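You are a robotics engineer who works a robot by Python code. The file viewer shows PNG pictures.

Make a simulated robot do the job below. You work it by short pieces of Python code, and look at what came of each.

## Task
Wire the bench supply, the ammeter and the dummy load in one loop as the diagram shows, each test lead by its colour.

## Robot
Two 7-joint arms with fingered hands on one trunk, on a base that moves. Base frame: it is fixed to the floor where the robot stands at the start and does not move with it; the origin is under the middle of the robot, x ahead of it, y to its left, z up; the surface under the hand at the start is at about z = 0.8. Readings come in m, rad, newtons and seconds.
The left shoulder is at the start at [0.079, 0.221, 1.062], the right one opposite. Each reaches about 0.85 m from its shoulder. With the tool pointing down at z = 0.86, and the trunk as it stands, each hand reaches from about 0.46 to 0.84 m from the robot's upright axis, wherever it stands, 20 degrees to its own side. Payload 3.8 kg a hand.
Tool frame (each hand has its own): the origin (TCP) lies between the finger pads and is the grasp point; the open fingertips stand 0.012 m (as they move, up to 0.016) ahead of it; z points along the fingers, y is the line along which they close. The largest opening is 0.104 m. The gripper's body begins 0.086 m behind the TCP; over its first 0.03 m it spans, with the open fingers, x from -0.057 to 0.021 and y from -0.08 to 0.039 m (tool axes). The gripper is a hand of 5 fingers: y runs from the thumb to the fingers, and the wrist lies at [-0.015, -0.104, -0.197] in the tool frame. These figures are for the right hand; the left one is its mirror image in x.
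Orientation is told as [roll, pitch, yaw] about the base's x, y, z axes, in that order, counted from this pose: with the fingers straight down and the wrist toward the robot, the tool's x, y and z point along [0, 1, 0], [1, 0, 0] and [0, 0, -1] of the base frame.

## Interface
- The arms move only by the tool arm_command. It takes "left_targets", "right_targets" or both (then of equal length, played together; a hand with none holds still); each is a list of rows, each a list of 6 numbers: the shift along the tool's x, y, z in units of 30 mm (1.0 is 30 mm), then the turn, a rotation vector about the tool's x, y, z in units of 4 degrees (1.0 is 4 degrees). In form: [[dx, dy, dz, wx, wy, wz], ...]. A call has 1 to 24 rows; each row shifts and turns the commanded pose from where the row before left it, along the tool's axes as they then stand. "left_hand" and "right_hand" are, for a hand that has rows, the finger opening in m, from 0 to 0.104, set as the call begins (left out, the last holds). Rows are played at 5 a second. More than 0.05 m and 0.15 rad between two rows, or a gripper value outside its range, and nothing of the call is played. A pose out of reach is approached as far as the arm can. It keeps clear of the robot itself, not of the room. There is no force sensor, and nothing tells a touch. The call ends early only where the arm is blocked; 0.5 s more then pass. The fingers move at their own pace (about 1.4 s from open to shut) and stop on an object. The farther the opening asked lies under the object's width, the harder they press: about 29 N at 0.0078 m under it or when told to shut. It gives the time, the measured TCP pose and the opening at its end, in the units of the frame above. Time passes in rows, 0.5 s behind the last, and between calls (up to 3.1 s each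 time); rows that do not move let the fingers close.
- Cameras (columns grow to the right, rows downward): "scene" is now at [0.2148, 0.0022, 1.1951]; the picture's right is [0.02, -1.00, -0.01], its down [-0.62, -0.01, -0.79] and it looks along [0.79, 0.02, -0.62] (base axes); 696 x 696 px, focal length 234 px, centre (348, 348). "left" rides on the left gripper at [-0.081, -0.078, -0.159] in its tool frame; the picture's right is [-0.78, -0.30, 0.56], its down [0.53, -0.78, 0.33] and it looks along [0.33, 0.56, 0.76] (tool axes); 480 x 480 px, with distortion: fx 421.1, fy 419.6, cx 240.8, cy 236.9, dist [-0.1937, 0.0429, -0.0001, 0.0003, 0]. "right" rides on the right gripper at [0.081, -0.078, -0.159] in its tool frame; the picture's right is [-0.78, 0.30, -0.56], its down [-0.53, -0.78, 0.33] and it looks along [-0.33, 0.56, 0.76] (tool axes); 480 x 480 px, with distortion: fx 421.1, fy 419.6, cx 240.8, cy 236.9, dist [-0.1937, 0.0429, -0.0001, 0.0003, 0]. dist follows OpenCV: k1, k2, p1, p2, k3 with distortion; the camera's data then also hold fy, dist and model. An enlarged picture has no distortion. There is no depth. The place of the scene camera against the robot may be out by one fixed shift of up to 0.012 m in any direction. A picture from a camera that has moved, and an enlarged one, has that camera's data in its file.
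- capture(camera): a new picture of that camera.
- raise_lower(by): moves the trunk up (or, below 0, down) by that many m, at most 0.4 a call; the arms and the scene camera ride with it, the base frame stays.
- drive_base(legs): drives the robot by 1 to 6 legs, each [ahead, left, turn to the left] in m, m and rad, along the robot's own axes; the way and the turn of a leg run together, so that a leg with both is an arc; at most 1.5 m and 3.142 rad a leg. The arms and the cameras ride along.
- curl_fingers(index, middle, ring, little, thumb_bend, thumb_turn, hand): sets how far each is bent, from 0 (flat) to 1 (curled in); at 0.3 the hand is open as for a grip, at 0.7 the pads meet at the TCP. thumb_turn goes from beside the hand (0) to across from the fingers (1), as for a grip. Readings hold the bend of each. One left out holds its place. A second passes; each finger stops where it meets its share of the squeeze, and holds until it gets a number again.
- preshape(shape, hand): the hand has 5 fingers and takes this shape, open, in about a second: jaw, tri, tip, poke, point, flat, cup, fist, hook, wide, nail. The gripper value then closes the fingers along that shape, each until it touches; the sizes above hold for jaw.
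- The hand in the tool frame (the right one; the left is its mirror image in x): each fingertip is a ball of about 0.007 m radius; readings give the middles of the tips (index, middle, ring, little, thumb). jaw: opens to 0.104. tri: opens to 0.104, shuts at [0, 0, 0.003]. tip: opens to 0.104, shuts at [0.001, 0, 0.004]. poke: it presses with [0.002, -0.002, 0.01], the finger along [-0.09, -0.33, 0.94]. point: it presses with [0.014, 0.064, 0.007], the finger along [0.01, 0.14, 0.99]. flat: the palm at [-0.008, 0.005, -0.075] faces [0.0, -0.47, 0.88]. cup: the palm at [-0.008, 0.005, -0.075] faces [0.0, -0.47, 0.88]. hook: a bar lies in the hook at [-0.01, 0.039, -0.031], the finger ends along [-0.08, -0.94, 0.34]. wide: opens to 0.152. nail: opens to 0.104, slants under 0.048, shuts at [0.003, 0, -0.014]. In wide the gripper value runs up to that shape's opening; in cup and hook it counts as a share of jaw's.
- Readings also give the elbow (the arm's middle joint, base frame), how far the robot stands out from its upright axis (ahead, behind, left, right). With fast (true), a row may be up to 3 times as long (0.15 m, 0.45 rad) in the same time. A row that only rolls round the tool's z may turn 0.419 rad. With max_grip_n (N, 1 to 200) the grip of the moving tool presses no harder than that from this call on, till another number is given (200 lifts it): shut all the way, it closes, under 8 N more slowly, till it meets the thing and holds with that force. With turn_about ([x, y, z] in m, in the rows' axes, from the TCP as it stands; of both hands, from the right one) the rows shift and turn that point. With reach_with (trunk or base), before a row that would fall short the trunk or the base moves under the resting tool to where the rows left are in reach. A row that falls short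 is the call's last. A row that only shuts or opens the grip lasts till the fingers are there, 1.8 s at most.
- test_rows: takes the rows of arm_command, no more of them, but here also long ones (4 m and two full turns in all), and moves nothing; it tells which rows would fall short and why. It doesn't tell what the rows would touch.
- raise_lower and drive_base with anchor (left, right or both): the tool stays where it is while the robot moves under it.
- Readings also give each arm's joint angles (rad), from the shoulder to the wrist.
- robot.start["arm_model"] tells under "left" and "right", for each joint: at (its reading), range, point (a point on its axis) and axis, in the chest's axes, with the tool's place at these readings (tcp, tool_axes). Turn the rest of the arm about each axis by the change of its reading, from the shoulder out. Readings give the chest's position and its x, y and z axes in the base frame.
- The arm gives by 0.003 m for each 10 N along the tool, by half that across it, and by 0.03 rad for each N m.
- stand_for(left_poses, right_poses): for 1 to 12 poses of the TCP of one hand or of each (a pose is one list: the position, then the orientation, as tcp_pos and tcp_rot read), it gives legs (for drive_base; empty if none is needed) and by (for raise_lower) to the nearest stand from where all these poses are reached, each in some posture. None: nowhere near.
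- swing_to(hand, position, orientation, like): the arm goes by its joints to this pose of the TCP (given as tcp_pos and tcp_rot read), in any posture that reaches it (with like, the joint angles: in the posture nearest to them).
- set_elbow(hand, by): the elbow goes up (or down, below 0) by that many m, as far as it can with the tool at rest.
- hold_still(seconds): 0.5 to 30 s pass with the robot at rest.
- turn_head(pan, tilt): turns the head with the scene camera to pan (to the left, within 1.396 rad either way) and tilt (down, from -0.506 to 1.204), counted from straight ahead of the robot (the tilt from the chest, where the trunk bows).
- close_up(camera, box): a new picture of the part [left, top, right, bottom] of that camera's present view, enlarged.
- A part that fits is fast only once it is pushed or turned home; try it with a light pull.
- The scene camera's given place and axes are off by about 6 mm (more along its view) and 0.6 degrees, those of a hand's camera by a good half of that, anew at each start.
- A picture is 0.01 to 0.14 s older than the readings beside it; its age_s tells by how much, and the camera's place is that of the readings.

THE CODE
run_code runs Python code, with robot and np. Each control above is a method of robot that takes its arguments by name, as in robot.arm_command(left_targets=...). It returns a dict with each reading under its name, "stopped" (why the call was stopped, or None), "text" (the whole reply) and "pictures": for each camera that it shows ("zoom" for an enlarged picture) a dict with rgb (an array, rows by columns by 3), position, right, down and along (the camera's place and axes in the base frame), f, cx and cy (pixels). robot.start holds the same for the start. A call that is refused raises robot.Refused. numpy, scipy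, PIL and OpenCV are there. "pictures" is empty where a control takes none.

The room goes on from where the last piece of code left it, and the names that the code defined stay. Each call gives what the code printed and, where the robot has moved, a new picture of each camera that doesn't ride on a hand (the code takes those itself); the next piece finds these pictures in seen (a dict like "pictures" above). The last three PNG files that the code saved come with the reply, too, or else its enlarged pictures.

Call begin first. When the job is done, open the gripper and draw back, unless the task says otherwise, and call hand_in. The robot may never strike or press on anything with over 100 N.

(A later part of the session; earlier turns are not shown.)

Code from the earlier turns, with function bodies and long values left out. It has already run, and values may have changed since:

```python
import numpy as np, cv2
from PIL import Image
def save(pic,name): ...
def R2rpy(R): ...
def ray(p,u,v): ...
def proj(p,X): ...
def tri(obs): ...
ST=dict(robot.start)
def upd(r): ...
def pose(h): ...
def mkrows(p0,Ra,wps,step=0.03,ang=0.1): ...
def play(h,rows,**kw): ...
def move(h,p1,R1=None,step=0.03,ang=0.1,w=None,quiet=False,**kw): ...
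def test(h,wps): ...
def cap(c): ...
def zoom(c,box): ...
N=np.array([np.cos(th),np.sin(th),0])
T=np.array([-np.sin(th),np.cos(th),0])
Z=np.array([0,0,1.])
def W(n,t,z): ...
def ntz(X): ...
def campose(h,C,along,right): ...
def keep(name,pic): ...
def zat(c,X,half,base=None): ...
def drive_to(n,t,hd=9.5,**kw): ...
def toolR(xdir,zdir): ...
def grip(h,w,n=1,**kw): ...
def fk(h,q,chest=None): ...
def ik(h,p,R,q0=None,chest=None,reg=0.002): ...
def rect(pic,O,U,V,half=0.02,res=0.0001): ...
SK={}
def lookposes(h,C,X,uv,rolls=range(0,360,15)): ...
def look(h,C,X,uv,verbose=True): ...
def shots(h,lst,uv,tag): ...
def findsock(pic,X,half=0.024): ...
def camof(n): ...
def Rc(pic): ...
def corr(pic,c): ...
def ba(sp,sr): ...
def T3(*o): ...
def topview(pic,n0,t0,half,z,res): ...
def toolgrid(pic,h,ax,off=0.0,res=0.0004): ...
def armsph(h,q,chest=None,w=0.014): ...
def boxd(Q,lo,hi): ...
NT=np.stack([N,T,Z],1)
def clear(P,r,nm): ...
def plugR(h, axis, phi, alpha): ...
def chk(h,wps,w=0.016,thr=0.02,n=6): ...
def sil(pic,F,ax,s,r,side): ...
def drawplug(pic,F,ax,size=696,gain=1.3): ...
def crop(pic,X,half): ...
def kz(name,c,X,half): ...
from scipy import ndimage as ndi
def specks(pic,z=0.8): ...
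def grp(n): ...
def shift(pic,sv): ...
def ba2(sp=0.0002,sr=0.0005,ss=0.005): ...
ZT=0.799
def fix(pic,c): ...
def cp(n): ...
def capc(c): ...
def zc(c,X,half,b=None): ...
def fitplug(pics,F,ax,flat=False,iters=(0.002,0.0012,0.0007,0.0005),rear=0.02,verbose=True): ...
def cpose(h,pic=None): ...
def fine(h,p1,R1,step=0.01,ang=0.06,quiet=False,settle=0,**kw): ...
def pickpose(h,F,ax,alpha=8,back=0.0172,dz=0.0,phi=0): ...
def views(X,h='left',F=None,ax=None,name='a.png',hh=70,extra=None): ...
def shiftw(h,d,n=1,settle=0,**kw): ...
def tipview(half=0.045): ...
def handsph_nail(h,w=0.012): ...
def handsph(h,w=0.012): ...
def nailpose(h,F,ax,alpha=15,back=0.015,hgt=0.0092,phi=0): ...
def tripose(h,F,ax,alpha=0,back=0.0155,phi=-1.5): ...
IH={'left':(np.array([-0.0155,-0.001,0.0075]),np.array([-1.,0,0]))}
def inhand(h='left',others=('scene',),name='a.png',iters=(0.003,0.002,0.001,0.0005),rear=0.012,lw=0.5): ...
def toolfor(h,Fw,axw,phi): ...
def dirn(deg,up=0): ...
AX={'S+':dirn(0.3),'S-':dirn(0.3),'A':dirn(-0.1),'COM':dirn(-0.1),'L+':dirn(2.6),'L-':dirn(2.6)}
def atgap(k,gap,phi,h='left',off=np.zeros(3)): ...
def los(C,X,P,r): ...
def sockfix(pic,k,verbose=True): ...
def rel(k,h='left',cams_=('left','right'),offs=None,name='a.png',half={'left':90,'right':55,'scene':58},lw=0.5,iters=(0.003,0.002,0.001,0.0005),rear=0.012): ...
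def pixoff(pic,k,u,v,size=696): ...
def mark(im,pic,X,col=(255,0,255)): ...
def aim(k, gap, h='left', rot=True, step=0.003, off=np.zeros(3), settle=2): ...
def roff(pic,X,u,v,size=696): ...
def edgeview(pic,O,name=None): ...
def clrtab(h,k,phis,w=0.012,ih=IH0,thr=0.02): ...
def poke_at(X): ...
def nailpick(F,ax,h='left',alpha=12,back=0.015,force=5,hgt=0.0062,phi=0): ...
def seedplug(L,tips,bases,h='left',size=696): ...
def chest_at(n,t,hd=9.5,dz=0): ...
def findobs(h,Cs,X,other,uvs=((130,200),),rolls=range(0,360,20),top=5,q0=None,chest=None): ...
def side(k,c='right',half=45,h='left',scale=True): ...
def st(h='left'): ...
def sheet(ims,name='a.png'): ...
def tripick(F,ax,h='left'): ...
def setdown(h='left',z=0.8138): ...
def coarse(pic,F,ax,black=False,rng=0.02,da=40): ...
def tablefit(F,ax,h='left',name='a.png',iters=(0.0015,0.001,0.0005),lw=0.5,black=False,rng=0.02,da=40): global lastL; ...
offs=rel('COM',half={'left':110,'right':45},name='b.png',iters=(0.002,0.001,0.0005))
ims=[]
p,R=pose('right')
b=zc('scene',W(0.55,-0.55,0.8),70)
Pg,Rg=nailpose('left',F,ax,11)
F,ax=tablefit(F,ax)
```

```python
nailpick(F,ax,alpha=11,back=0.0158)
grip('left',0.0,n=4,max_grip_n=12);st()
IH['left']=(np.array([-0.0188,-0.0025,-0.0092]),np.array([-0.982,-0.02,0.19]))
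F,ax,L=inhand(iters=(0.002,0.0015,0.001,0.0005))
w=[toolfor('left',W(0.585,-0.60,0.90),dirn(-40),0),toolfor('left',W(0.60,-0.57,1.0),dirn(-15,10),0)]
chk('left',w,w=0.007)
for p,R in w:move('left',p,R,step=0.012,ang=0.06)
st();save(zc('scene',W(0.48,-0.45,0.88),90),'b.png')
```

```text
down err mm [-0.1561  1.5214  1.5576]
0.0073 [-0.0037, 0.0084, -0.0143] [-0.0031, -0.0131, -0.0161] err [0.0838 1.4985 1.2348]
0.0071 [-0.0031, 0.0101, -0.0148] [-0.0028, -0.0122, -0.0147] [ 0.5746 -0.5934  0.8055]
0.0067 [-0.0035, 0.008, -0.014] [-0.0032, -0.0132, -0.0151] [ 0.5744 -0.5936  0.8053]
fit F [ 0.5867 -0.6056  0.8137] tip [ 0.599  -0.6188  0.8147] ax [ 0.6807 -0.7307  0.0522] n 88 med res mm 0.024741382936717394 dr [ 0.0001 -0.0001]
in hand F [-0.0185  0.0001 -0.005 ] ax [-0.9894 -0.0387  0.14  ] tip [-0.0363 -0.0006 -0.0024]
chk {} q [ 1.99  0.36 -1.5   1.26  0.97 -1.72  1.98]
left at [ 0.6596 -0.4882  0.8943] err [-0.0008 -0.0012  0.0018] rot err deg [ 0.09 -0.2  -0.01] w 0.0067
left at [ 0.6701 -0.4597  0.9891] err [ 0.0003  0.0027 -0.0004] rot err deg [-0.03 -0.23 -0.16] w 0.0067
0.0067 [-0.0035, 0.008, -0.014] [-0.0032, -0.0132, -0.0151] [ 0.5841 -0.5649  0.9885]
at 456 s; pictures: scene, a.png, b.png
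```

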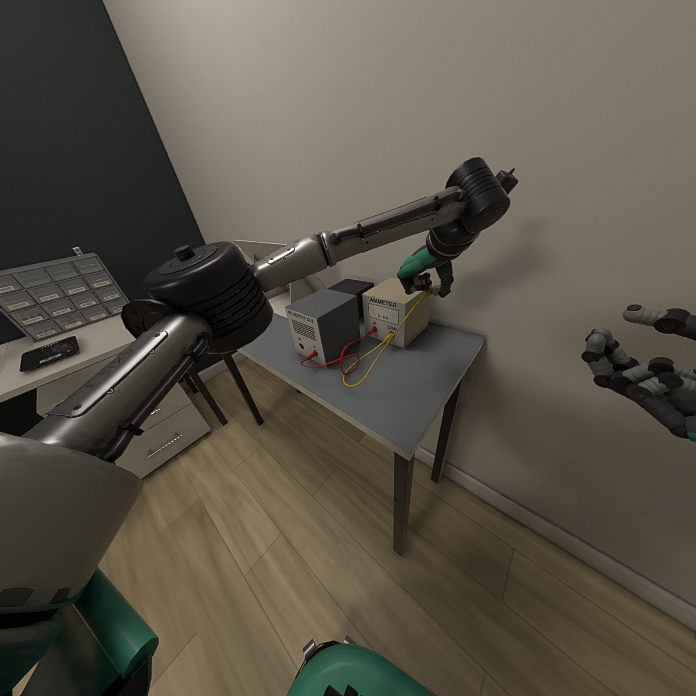

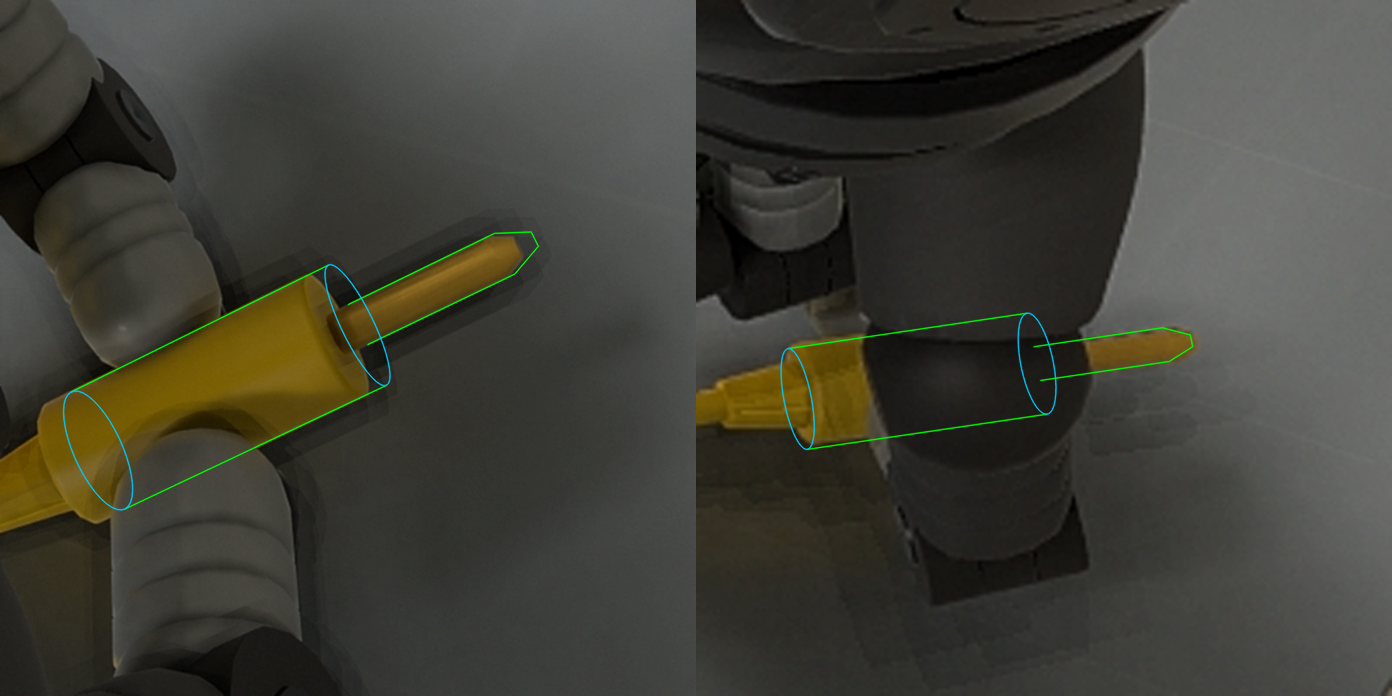

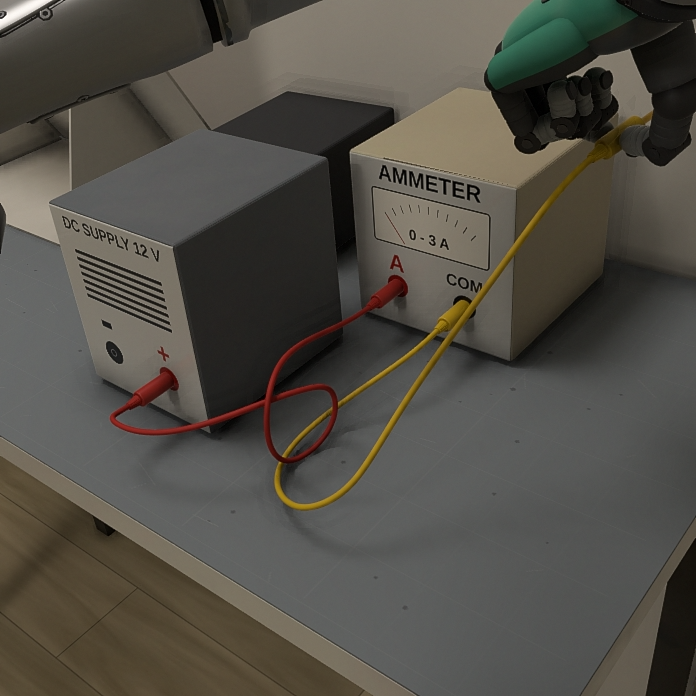

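```python
IH['left']=(np.array([-0.0178,-0.0025,-0.008]),np.array([-0.985,-0.03,0.17]))
r=drive_to(-0.04,-0.76,14,anchor='left');print(ntz(pose('left')[0]),ST['left_joint angles'])
upd(robot.turn_head(pan=0.35,tilt=0.35))
w=[toolfor('left',W(0.68,-0.60,1.03),dirn(-20,30),0)]
chk('left',w,w=0.007,thr=0.05)
for p,R in w:move('left',p,R,step=0.008,ang=0.05)
st();save(zc('scene',W(0.52,-0.45,0.9),100),'b.png')
```

```text
base n,t,hd [-0.0374 -0.7612] 14.094761760218251
[ 0.5845 -0.5638  0.9889] [1.995, 0.496, -1.496, 1.52, 1.019, -1.92, 2.229]
chk {} q [ 1.96  0.45 -1.5   1.43  0.79 -1.56  2.33]
left at [ 0.7623 -0.4768  1.0121] err [ 0.0007 -0.0008 -0.0003] rot err deg [-0.04  0.08  0.2 ] w 0.0066
0.0066 [-0.0035, 0.008, -0.014] [-0.0041, -0.0137, -0.0156] [ 0.6734 -0.5952  1.0123]
at 465 s; pictures: scene, b.png
```

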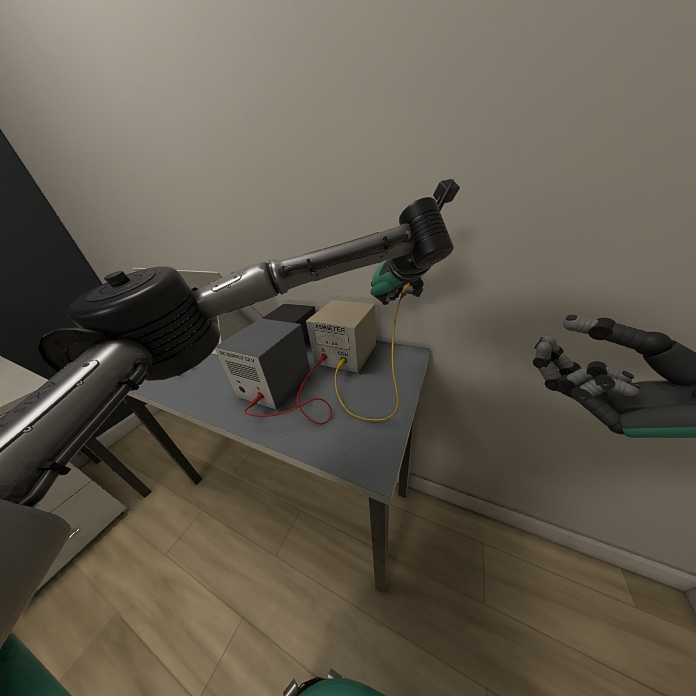

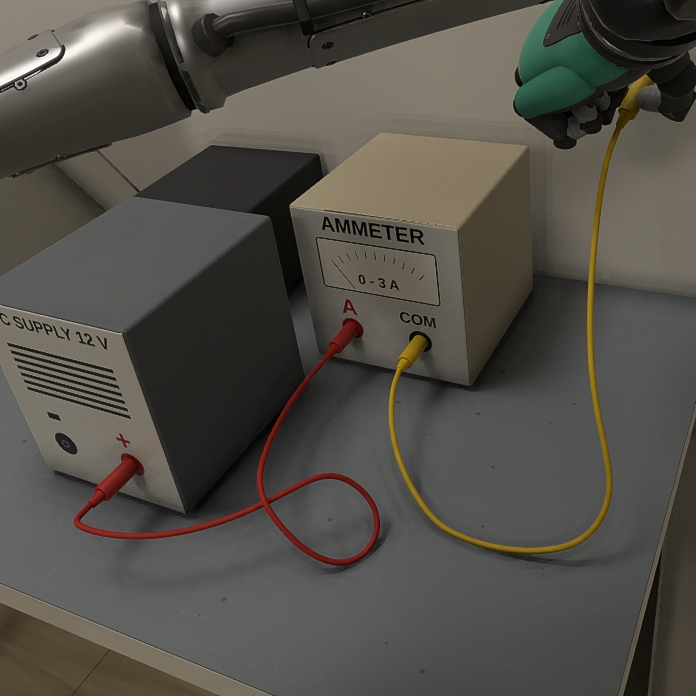

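```python
w=[toolfor('left',W(0.68,-0.52,1.16),dirn(-10,40),10),toolfor('left',W(0.68,-0.44,1.22),dirn(0,45),20)]
chk('left',w,w=0.007,thr=0.05)
for p,R in w:move('left',p,R,step=0.01,ang=0.05)
st();print(ST['left_joint angles']);save(zc('scene',W(0.58,-0.42,1.0),120),'b.png')
```

```text
chk {} q [ 2.15  0.68 -1.29  1.25  0.97 -1.46  2.2 ]
left at [ 0.75   -0.3993  1.1412] err [-0.0012  0.0012  0.0001] rot err deg [ 0.04 -0.04 -0.3 ] w 0.0068
left at [ 0.7392 -0.3246  1.2003] err [-0.0007 -0.0004 -0.0005] rot err deg [-0.04  0.28  0.33] w 0.0068
0.0068 [-0.0035, 0.008, -0.014] [-0.0016, -0.0134, -0.0154] [ 0.6762 -0.4417  1.2005]
[2.138, 0.675, -1.283, 1.243, 0.96, -1.466, 2.196]
at 471 s; pictures: scene, b.png
```

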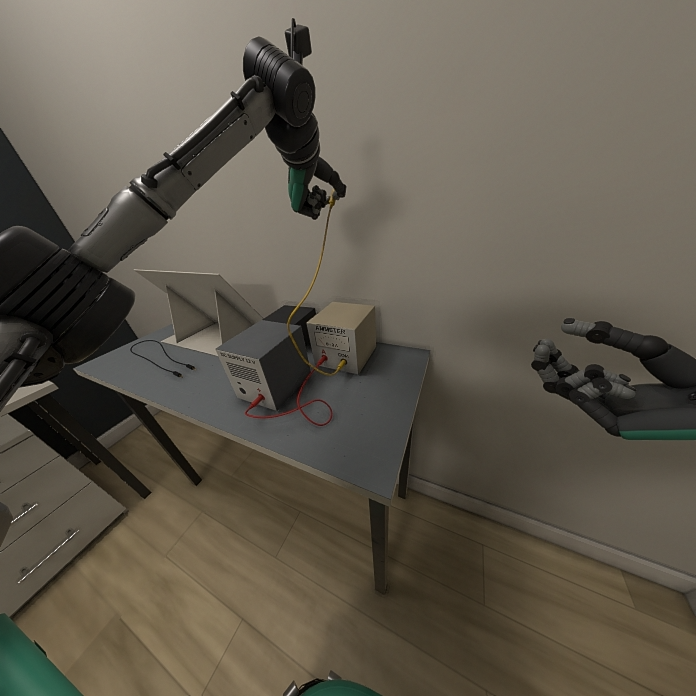

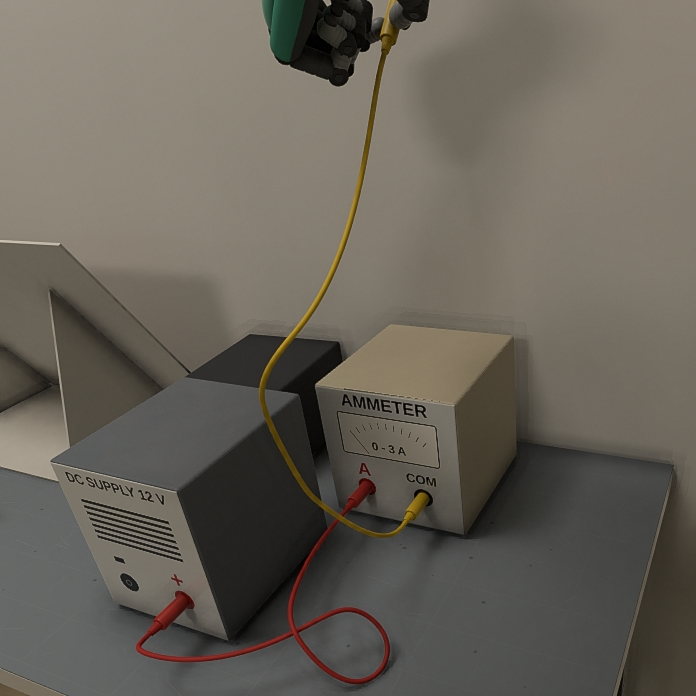

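```python
z=zc('scene',W(0.58,-0.42,1.0),120)
pts=[(406,520),(395,532),(378,535),(350,524),(318,503),(295,470),(275,430),(263,392),(270,364),(295,332),(322,290),(345,235),(362,175),(374,110),(385,52)]
def ont(p,u,v,t):
    o,d=ray(p,u,v);return o+d*(t-o@T)/(d@T)
C3=np.array([ont(z,u,v,-0.452+0.011*i/14) for i,(u,v) in enumerate(pts)]);print(C3@NT,np.linalg.norm(np.diff(C3,axis=0),axis=1).sum())
save(capc('right'),'a.png')
```

```text
[[ 0.5771 -0.452   0.8418]
 [ 0.5576 -0.4512  0.8431]
 [ 0.5324 -0.4504  0.8591]
 [ 0.4989 -0.4496  0.8955]
 [ 0.4687 -0.4489  0.9364]
 [ 0.4542 -0.4481  0.9728]
 [ 0.4457 -0.4473  1.0074]
 [ 0.4443 -0.4465  1.0339]
 [ 0.4567 -0.4457  1.0462]
 [ 0.4868 -0.4449  1.0541]
 [ 0.5238 -0.4441  1.0681]
 [ 0.562  -0.4434  1.093 ]
 [ 0.5957 -0.4426  1.1244]
 [ 0.6245 -0.4418  1.1609]
 [ 0.651  -0.441   1.1938]] 0.5197610049668105
at 471 s; pictures: a.png
```

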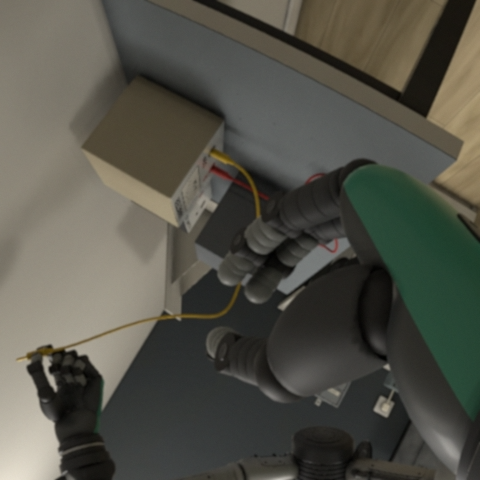

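```python
qpark=np.array([2.45,1.35,-1.55,2.1,-1.3,1.2,-1.3]);p,R,pts=fk('right',qpark);print(ntz(p),ntz(pts[5]),ntz(pts[3]))
r=upd(robot.swing_to(hand='right',position=list(map(float,p)),orientation=list(map(float,R2rpy(R))),like=list(map(float,qpark))));print(ST['right_joint angles'])
r=drive_to(-0.03,-0.56,9.5,anchor='left');print(ntz(pose('left')[0]),ST['left_joint angles'],ntz(pose('right')[0]))
upd(robot.turn_head(pan=0.2,tilt=0.3))
w=[toolfor('left',W(0.70,-0.35,1.265),dirn(0,50),15)]
chk('left',w,w=0.007,thr=0.05)
for p,R in w:move('left',p,R,step=0.008,ang=0.05)
st();save(zc('scene',W(0.58,-0.40,1.0),130),'b.png')
```

```text
[ 0.4576 -0.8889  1.1485] [ 0.3429 -1.0288  1.2801] [ 0.1547 -1.2469  1.1204]
[2.098, 1.353, -1.232, 2.117, -1.368, 1.23, -1.286]
base n,t,hd [-0.0286 -0.5553] 9.625690958197831
[ 0.6767 -0.4421  1.2003] [2.103, 0.4, -1.274, 1.304, 0.831, -1.691, 2.505] [ 0.4534 -0.7263  1.148 ]
chk {} q [ 2.15  0.51 -1.29  1.23  0.77 -1.6   2.38]
left at [ 0.7463 -0.2296  1.2439] err [-0.0001  0.0013 -0.0015] rot err deg [-0.14  0.18 -0.06] w 0.0055
0.0055 [-0.0035, 0.0087, -0.0131] [-0.0029, -0.0132, -0.0146] [ 0.6973 -0.3489  1.2447]
at 484 s; pictures: scene, b.png
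```

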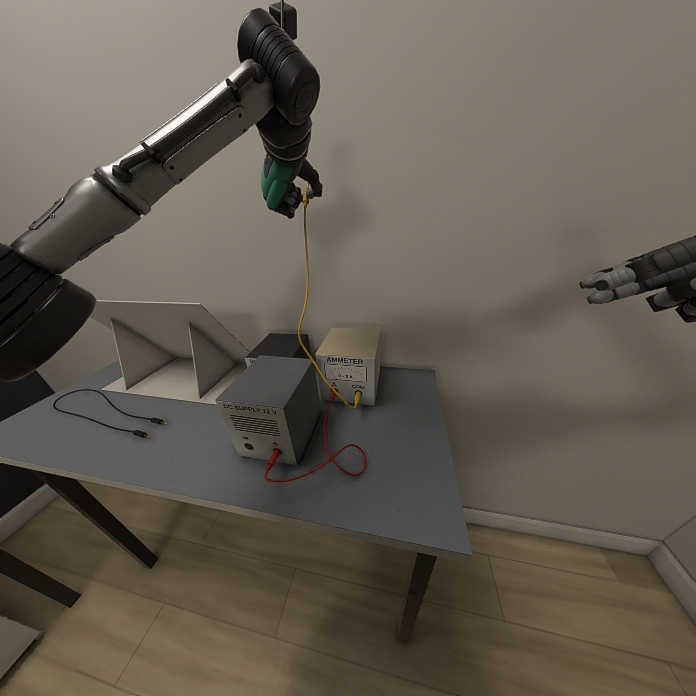

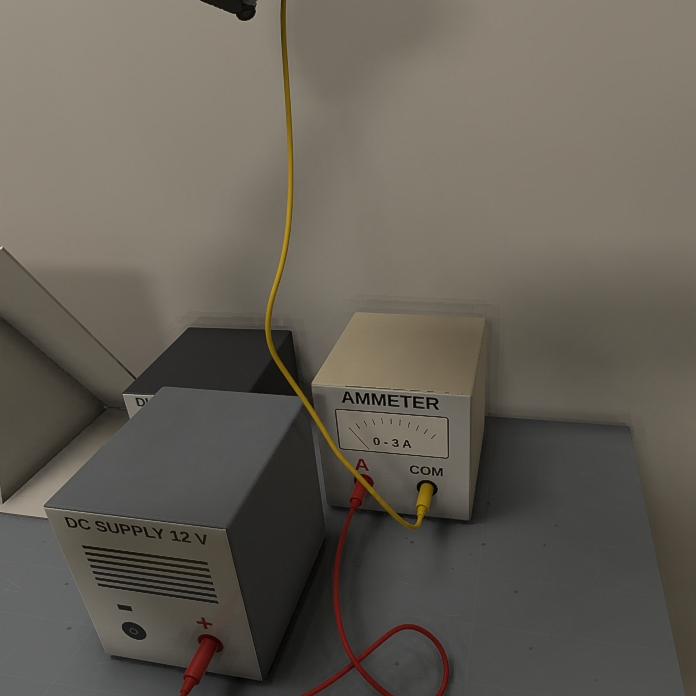

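```python
def ymask(p):
    im=p['rgb'].astype(np.float32);s=im.sum(2)+10
    return ((im[...,1]-im[...,2])/s>0.17)&(im[...,1]>0.6*im[...,0])
def cable3d(a,b,maskf=ymask,step=25):
    ma,mb=maskf(a),maskf(b);db=ndi.distance_transform_edt(~mb)-ndi.distance_transform_edt(mb)
    da=ndi.distance_transform_edt(ma);ys,xs=np.where((da>=ndi.maximum_filter(da,3)-0.3)&(da>=1));sel=[]
    for y,x in zip(ys,xs):
        if all((y-v)**2+(x-u)**2>step**2 for v,u in sel):sel.append((y,x))
    out=[]
    for y,x in sel:
        o,d=ray(a,x+.5,y+.5);s=np.arange(0.3,1.0,0.0007);X=o+s[:,None]*d;Q=X@NT;uv=proj(b,X)
        ok=(uv>1).all(1)&(uv<mb.shape[0]-2).all(1)&(Q[:,2]>0.798)&(Q[:,0]<0.79)&((X-b['position'])@b['along']>0.05)
        if not ok.any():continue
        v=np.where(ok,ndi.map_coordinates(db,[uv[:,1]-.5,uv[:,0]-.5],order=1,mode='nearest'),99);i=v.argmin()
        if v[i]<1:out.append(Q[i])
    return np.array(out)
p,R,=look('right',W(0.50,-0.88,1.15),W(0.58,-0.40,1.0),(140,220))
chk('right',[(p,R)]);move('right',p,R);upd(robot.hold_still(seconds=0.5))
a=zc('scene',W(0.58,-0.40,1.0),140);b=capc('right');print(cable3d(a,b,step=35).round(3));save(b,'a.png')
```

```text
tcp [ 0.487  -0.7117  1.0515] turn 42.0 wrist [ 0.4383 -0.9286  1.0767] elbow [ 0.1372 -1.06    1.0539] [ 1.5   1.35 -1.21  1.86 -0.47  0.8  -2.31]
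chk {} q [ 1.6   1.36 -1.33  1.86 -0.43  0.79 -2.33]
right at [ 0.5974 -0.6218  1.0528] err [-0.0004 -0.0002  0.0013] rot err deg [ 0.19 -0.06 -0.22] w 0.0204
[[ 0.561 -0.359  1.061]
 [ 0.547 -0.354  1.039]
 [ 0.546 -0.354  1.01 ]
 [ 0.533 -0.468  0.983]
 [ 0.543 -0.381  0.959]
 [ 0.532 -0.454  0.95 ]
 [ 0.537 -0.397  0.935]
 [ 0.534 -0.415  0.912]
 [ 0.563 -0.101  0.802]
 [ 0.557 -0.152  0.809]
 [ 0.552 -0.196  0.813]
 [ 0.55  -0.236  0.816]]
at 487 s; pictures: scene, a.png
```

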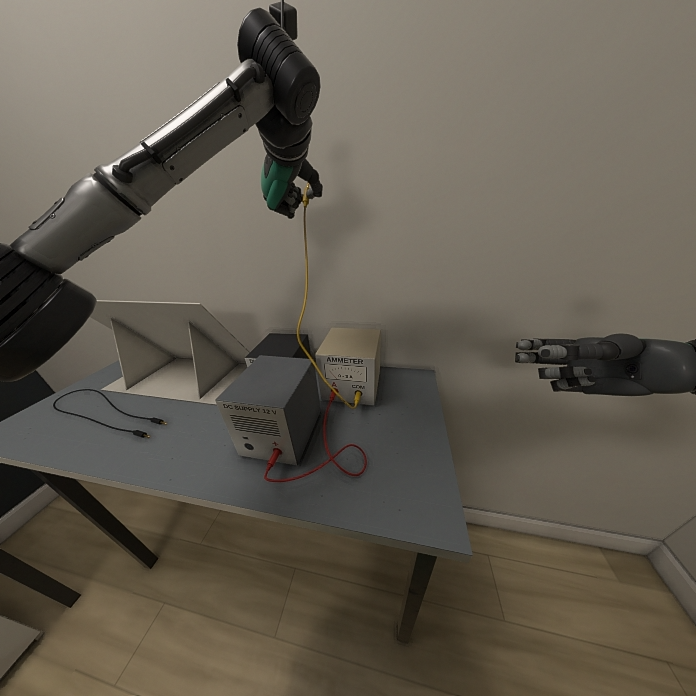

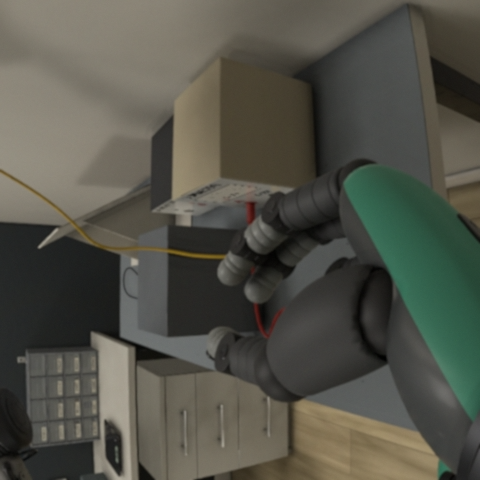

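```python
def arcpt(n,t,D=0.442,pitch=50,yaw=10,phi=10):
    a=dirn(yaw,pitch);rear=W(n,t,0)-a*0.037;z=0.84+np.sqrt(D**2-(rear@N-0.553)**2-(rear@T+0.452)**2)
    return toolfor('left',W(n,t,z+0.037*a[2]),a,phi)
w=[arcpt(0.735,-0.33),arcpt(0.735,-0.26)]
print([ntz(p) for p,R in w]);chk('left',w,w=0.007,thr=0.05)
for p,R in w:
    r=move('left',p,R,step=0.006,ang=0.04);st()
a=zc('scene',W(0.58,-0.38,1.0),140);b=capc('right');print(cable3d(a,b,step=35).round(3));save(b,'a.png');save(a,'b.png')
```

```text
[array([ 0.7331, -0.3303,  1.2441]), array([ 0.7331, -0.2603,  1.2161])]
chk {} q [ 2.14  0.48 -1.37  1.01  0.63 -1.57  2.39]
left at [ 0.7783 -0.2046  1.2446] err [0.0008 0.0001 0.0005] rot err deg [ 0.18 -0.03  0.12] w 0.0056
0.0056 [-0.0037, 0.0091, -0.0133] [-0.0029, -0.0132, -0.0146] [ 0.7342 -0.3308  1.2446]
left at [ 0.7682 -0.1356  1.2162] err [0.0022 0.0001 0.0001] rot err deg [-0.14 -0.17  0.12] w 0.0056
0.0056 [-0.0037, 0.0091, -0.0133] [-0.0029, -0.0132, -0.0146] [ 0.7354 -0.2597  1.2163]
[[ 0.594 -0.322  1.044]
 [ 0.577 -0.324  1.021]
 [ 0.573 -0.333  0.993]
 [ 0.571 -0.352  0.97 ]
 [ 0.561 -0.41   0.972]
 [ 0.551 -0.455  0.976]
 [ 0.564 -0.372  0.948]
 [ 0.547 -0.449  0.942]
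 [ 0.555 -0.392  0.927]
 [ 0.541 -0.469  0.923]
 [ 0.549 -0.412  0.906]
 [ 0.566 -0.237  0.798]]
at 492 s; pictures: scene, a.png, b.png
```

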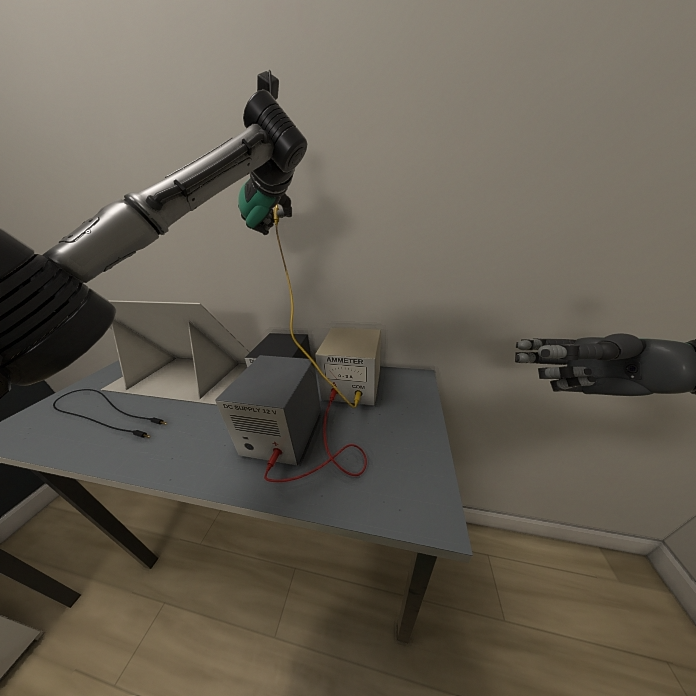

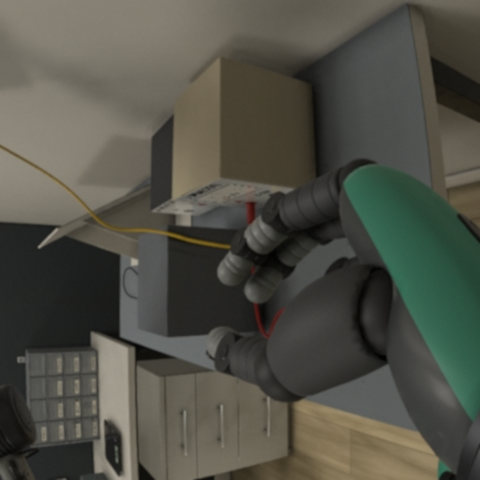

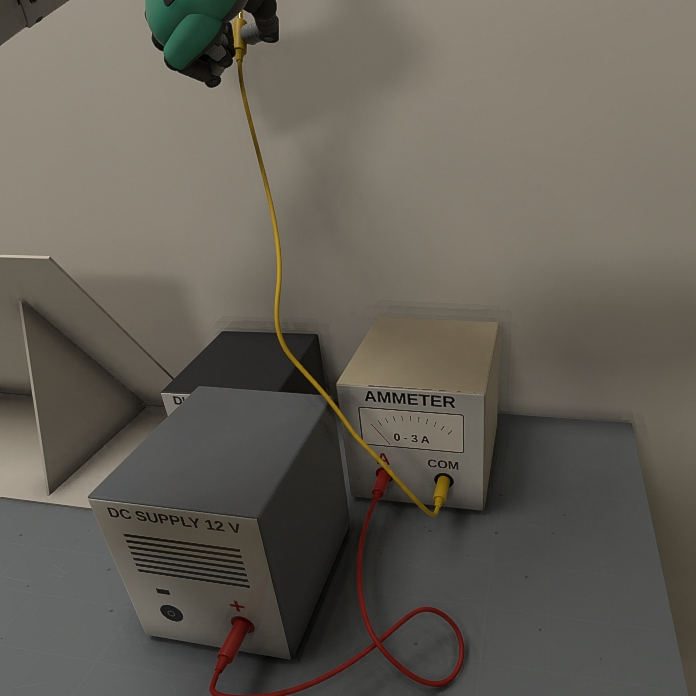

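```python
w=[arcpt(0.748,-0.26,0.454)]
print([ntz(p) for p,R in w]);chk('left',w,w=0.007,thr=0.05)
for p,R in w:
    r=move('left',p,R,step=0.003,ang=0.04);st()
a=zc('scene',W(0.58,-0.38,1.0),140);b=capc('right');print(cable3d(a,b,step=35).round(3));save(zc('right',W(0.58,-0.37,0.96),70),'a.png');save(a,'b.png')
```

```text
[array([ 0.7461, -0.2603,  1.2248])]
chk {} q [ 2.15  0.41 -1.36  0.88  0.63 -1.52  2.35]
left at [ 0.7779 -0.1329  1.2257] err [-0.0009  0.0006  0.0009] rot err deg [ 0.32 -0.12  0.07] w 0.0056
0.0056 [-0.0037, 0.0091, -0.0133] [-0.0029, -0.0132, -0.0146] [ 0.745  -0.2603  1.2249]
[[ 0.598 -0.325  1.031]
 [ 0.59  -0.331  1.003]
 [ 0.586 -0.352  0.979]
 [ 0.567 -0.422  0.966]
 [ 0.579 -0.367  0.953]
 [ 0.557 -0.464  0.967]
 [ 0.568 -0.386  0.932]
 [ 0.554 -0.449  0.934]
 [ 0.559 -0.408  0.911]]
at 493 s; pictures: scene, a.png, b.png
```

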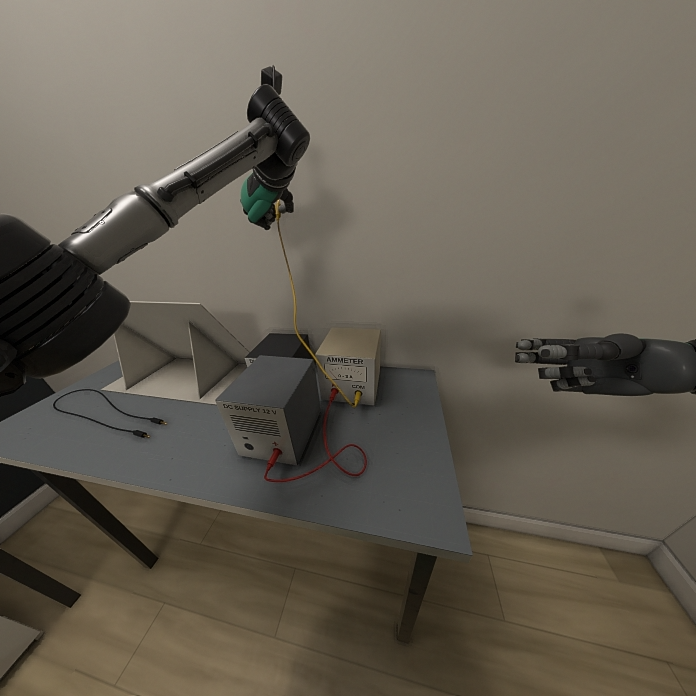

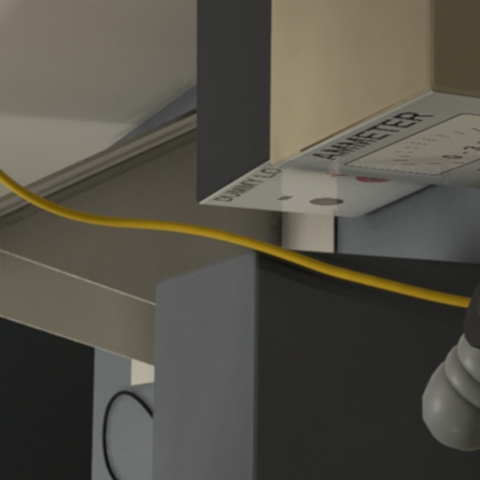

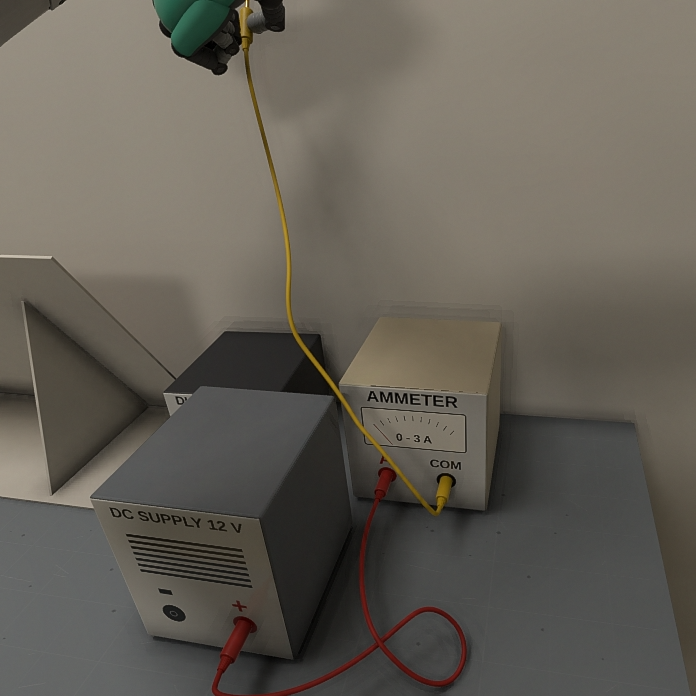

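```python
w=[arcpt(0.748,-0.22,0.454,phi=5),arcpt(0.748,-0.175,0.452,pitch=45,phi=0)]
print([ntz(p) for p,R in w]);chk('left',w,w=0.007,thr=0.05)
ims=[]
for p,R in w:
    r=move('left',p,R,step=0.005,ang=0.04);st();ims.append(zc('right',W(0.58,-0.37,0.96),90)['rgb'])
a=zc('scene',W(0.58,-0.38,1.0),140);b=capc('right');print(cable3d(a,b,step=35).round(3));sheet(ims);save(a,'b.png')
```

```text
[array([ 0.7459, -0.2193,  1.202 ]), array([ 0.7439, -0.1737,  1.1654])]
chk {} q [ 2.09  0.5  -1.44  0.86  0.57 -1.53  2.31]
left at [ 0.7705 -0.0947  1.2016] err [-0.0013 -0.0015 -0.0004] rot err deg [-0.15  0.5  -0.19] w 0.0056
0.0056 [-0.0037, 0.0091, -0.0133] [-0.0026, -0.0128, -0.0151] [ 0.7454 -0.2181  1.2015]
left at [ 0.7634 -0.0475  1.1645] err [ 0.001   0.001  -0.0009] rot err deg [-0.27 -0.22  0.21] w 0.0058
0.0058 [-0.0037, 0.0091, -0.0133] [-0.0022, -0.0125, -0.0151] [ 0.7444 -0.1733  1.1653]
[[ 0.766 -0.074  1.171]
 [ 0.595 -0.304  1.015]
 [ 0.584 -0.32   0.992]
 [ 0.585 -0.343  0.972]
 [ 0.574 -0.397  0.962]
 [ 0.565 -0.433  0.969]
 [ 0.558 -0.464  0.971]
 [ 0.568 -0.392  0.93 ]
 [ 0.556 -0.447  0.935]
 [ 0.56  -0.414  0.911]
 [ 0.55  -0.469  0.916]]
at 499 s; pictures: scene, a.png, b.png
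```

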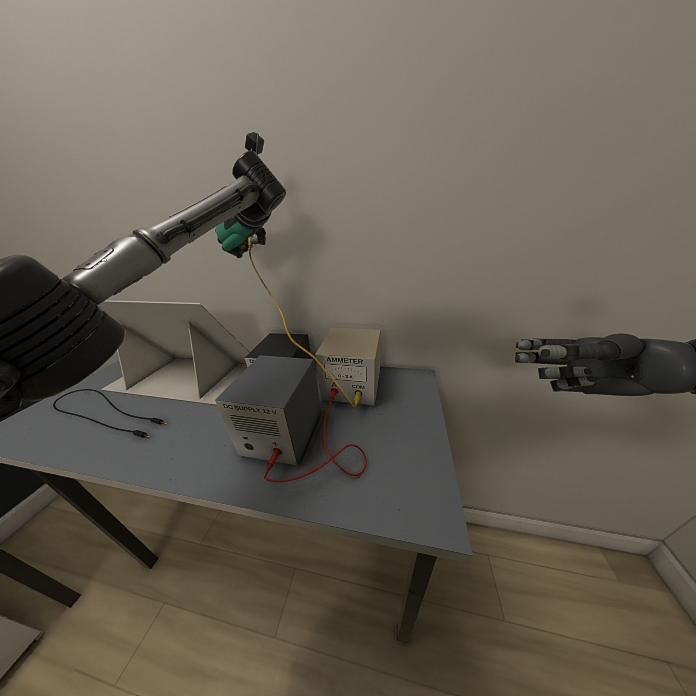

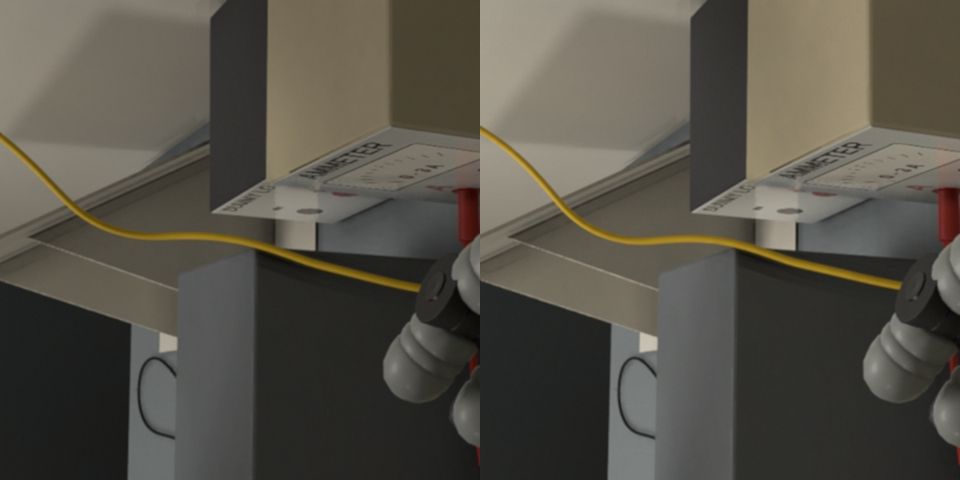

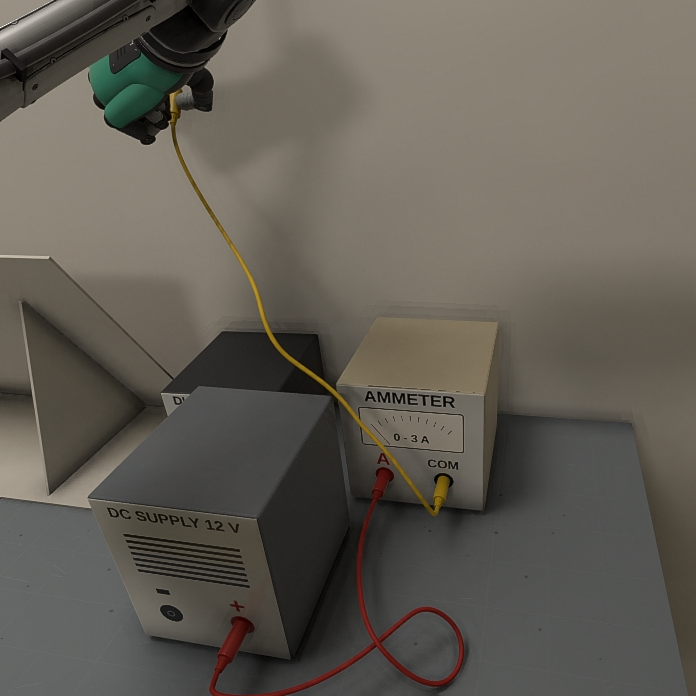

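```python
_hn=handsph_nail
def handsph_nail(h,w=0.012):
    P,r,nm=_hn('left',w);P=P.copy();r=r.copy()
    if w<0.011:
        for i,n in enumerate(nm):
            if n in('middle','ring','little') and P[i,1]<0.02:P[i,2]-=0.006
    k=[i for i,n in enumerate(nm) if n!='flange'];P,r,nm=list(P[k]),list(r[k]),[nm[i] for i in k]
    a=np.array([0,0.6,0.8]);u=np.array([1.,0,0]);v=np.cross(a,u)
    for s,rad in((0.0,0.026),(-0.018,0.028),(-0.036,0.03)):
        for an in np.linspace(0,2*np.pi,10,endpoint=False):
            P.append(np.array([0.014,-0.058,-0.135])+a*s+rad*(u*np.cos(an)+v*np.sin(an)));r.append(0.012);nm.append('flange')
    P.append(np.array([0.014,-0.047,-0.115]));r.append(0.024);nm.append('heel')
    P=np.array(P);r=np.array(r)
    if h=='right':P[:,0]*=-1
    return P,r,nm
clrtab('left','L+',[40,45,50,55],w=0.007,ih=IH['left'])
for n,t,hd in[(-0.03,-0.30,9.5),(-0.03,-0.38,9.5),(-0.05,-0.30,9.5)]:
    ch=chest_at(n,t,hd);q,e=ik('left',*atgap('L+',0.002,49),[2.0,0.5,-1.5,1.3,1.3,-1.4,2.4],ch);q2,e2=ik('left',*atgap('L+',-0.024,49),q,ch)
    print(n,t,hd,round(e,4),round(e2,4),q.round(2),q2.round(2),{a:b for a,b in clear(*armsph('left',q2,ch,0.007)).items() if b[0]<0.04},ntz(fk('left',q,ch)[2][3]))
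    o=findobs('right',[W(0.61,-0.50,1.13),W(0.61,-0.55,1.17)],SK['L+']-N*0.004,armsph('left',q,ch,0.007),top=3,chest=ch)
```

```text
left L+ 40 [{'table': (0.0169, 'index'), 'supply': (-0.0012, 'heel')}, {'table': (0.0169, 'index'), 'supply': (0.0025, 'heel'), 'load': (0.0047, 'thumb')}, {'table': (0.0143, 'index'), 'supply': (0.0008, 'little'), 'load': (0.0047, 'thumb')}]
left L+ 45 [{'table': (0.0147, 'index'), 'supply': (0.0029, 'ring')}, {'table': (0.0147, 'index'), 'supply': (0.0063, 'little'), 'load': (0.0049, 'thumb')}, {'table': (0.0119, 'index'), 'supply': (0.0021, 'little'), 'load': (0.0048, 'thumb')}]
left L+ 50 [{'table': (0.0109, 'index'), 'supply': (0.0042, 'ring')}, {'table': (0.0109, 'index'), 'supply': (0.0079, 'little'), 'load': (0.0051, 'thumb'), 'board': (0.0149, 'wrist')}, {'table': (0.0091, 'index'), 'supply': (0.0034, 'little'), 'load': (0.0049, 'thumb'), 'board': (0.0149, 'wrist')}]
left L+ 55 [{'table': (0.0066, 'index'), 'supply': (0.0054, 'ring'), 'board': (0.0152, 'cam')}, {'table': (0.0066, 'index'), 'supply': (0.0093, 'little'), 'load': (0.0053, 'thumb'), 'board': (0.0027, 'wrist')}, {'table': (0.0047, 'index'), 'supply': (0.0045, 'little'), 'load': (0.005, 'thumb'), 'board': (0.0027, 'wrist')}]
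-0.03 -0.3 9.5 0.0 0.0 [ 1.69  0.54 -1.51  1.33  1.52 -1.33  2.54] [ 1.7   0.46 -1.5   1.17  1.54 -1.33  2.45] {'table': (0.0118, 'index'), 'supply': (0.0085, 'little'), 'load': (-0.0009, 'thumb'), 'board': (0.0021, 'wrist')} [0.3075 0.0407 1.0439]
    2.52 cam [ 0.61 -0.55  1.17] tcp [ 0.5787 -0.4631  0.9978] [ 1.89  0.88 -1.52  1.25 -0.88  1.23 -2.36] (0.0273, 'middle') other 0.22 los 0.022
    2.75 cam [ 0.61 -0.55  1.17] tcp [ 0.5624 -0.4493  1.0095] [ 1.94  0.96 -1.55  1.43 -0.93  1.2  -1.9 ] (0.0354, 'middle') other 0.204 los 0.022
    3.2 cam [ 0.61 -0.55  1.17] tcp [ 0.5533 -0.4325  1.0245] [ 2.01  0.98 -1.59  1.54 -0.96  1.19 -1.45] (0.0535, 'index') other 0.185 los 0.022
-0.03 -0.38 9.5 0.0 0.0 [ 1.69  0.71 -1.51  1.38  1.56 -1.33  2.4 ] [ 1.7   0.63 -1.5   1.22  1.58 -1.33  2.33] {'table': (0.0118, 'index'), 'supply': (0.0085, 'little'), 'load': (-0.0009, 'thumb'), 'board': (0.0008, 'wrist')} [0.2816 0.0055 1.0467]
    2.62 cam [ 0.61 -0.55  1.17] tcp [ 0.5787 -0.4631  0.9978] [ 1.92  0.77 -1.57  1.32 -0.91  1.1  -2.22] (0.0273, 'middle') other 0.217 los 0.022
    2.99 cam [ 0.61 -0.55  1.17] tcp [ 0.5624 -0.4493  1.0095] [ 1.99  0.83 -1.62  1.48 -0.95  1.07 -1.76] (0.0354, 'middle') other 0.201 los 0.022
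    3.13 cam [ 0.61 -0.55  1.17] tcp [ 0.6001 -0.4723  0.991 ] [ 1.88  0.66 -1.52  1.1  -0.87  1.18 -2.67] (0.0257, 'middle') other 0.225 los 0.022
-0.05 -0.3 9.5 0.0 0.0 [ 1.69  0.48 -1.49  1.21  1.52 -1.34  2.48] [ 1.69  0.39 -1.48  1.03  1.54 -1.34  2.38] {'table': (0.0118, 'index'), 'supply': (0.0085, 'little'), 'load': (-0.0009, 'thumb'), 'board': (0.0012, 'wrist')} [0.2944 0.0243 1.0424]
    2.81 cam [ 0.61 -0.55  1.17] tcp [ 0.5787 -0.4631  0.9978] [ 1.9   0.8  -1.54  1.12 -0.86  1.26 -2.4 ] (0.0273, 'middle') other 0.219 los 0.022
    2.91 cam [ 0.61 -0.55  1.17] tcp [ 0.5624 -0.4493  1.0095] [ 1.95  0.89 -1.57  1.31 -0.9   1.21 -1.95] (0.0354, 'middle') other 0.203 los 0.022
    3.34 cam [ 0.61 -0.55  1.17] tcp [ 0.5533 -0.4325  1.0245] [ 2.02  0.92 -1.61  1.43 -0.93  1.2  -1.5 ] (0.0535, 'index') other 0.183 los 0.022
at 499 s; pictures: none, as the robot has not moved
```

```python
r=drive_to(-0.04,-0.33,9.5,anchor='both');print(ntz(pose('left')[0]),ST['left_joint angles'],ntz(pose('right')[0]))
upd(robot.turn_head(pan=0.0,tilt=0.35))
w=[toolfor('left',W(0.745,-0.19,1.10),dirn(15,35),0),toolfor('left',W(0.74,-0.20,1.02),dirn(15,25),10)]
chk('left',w,w=0.007,thr=0.04)
ims=[]
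for p,R in w:
    r=move('left',p,R,step=0.007,ang=0.04);st();ims.append(zc('right',W(0.60,-0.33,0.96),130)['rgb'])
sheet(ims);save(zc('scene',W(0.6,-0.33,0.95),110),'b.png')
```

```text
base n,t,hd [-0.0422 -0.3721] 9.682986737710912
[ 0.7447 -0.1731  1.1644] [2.114, -0.007, -1.428, 0.482, 0.525, -1.621, 2.405] [ 0.4875 -0.7119  1.0513]
chk {'ik': (np.float64(-0.0027), '')} q [ 1.98 -0.23 -1.32  0.05  0.67 -1.54  2.27]
left at [ 0.7581 -0.0603  1.1093] err [-0.0008  0.0052  0.0276] rot err deg [ 1.05 -3.02 -1.54] w 0.0056
0.0056 [-0.0037, 0.0091, -0.0133] [-0.003, -0.0137, -0.0151] [ 0.7379 -0.1844  1.1073]
left at [ 0.7515 -0.078   0.9999] err [-0.0022  0.0012 -0.0032] rot err deg [0.08 0.07 0.02] w 0.0062
0.0062 [-0.0051, 0.0087, -0.0137] [-0.003, -0.0137, -0.0151] [ 0.7291 -0.2017  0.9999]
at 510 s; pictures: scene, a.png, b.png
```

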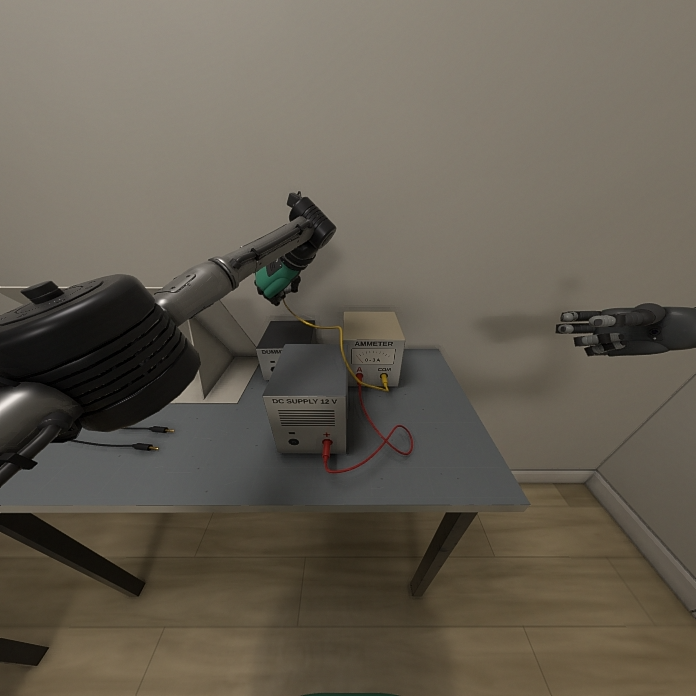

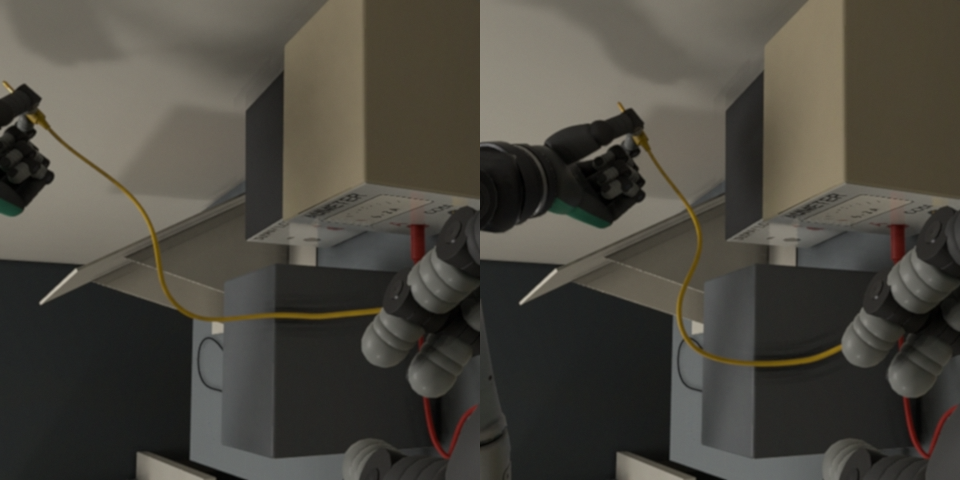

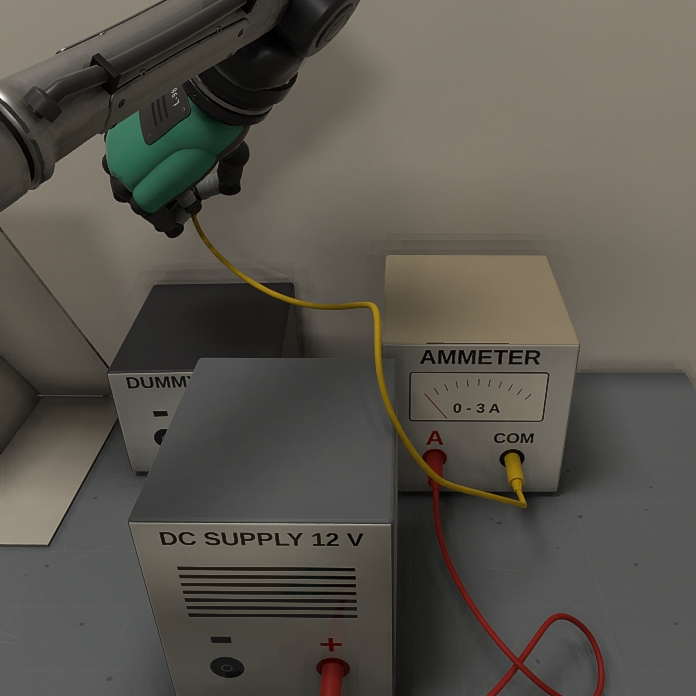

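```python
w=[toolfor('left',W(0.66,-0.20,1.0),dirn(5,12),20),toolfor('left',W(0.61,-0.20,0.97),dirn(-5,0),30)]
wc=chk('left',w,w=0.007,thr=0.04)
```

```text
chk {'board': (0.0261, 'index'), 'supply': (0.0324, 'thumb')} q [ 1.71  0.55 -1.08  1.32  1.18 -1.94  2.23]
at 510 s; pictures: none, as the robot has not moved
```

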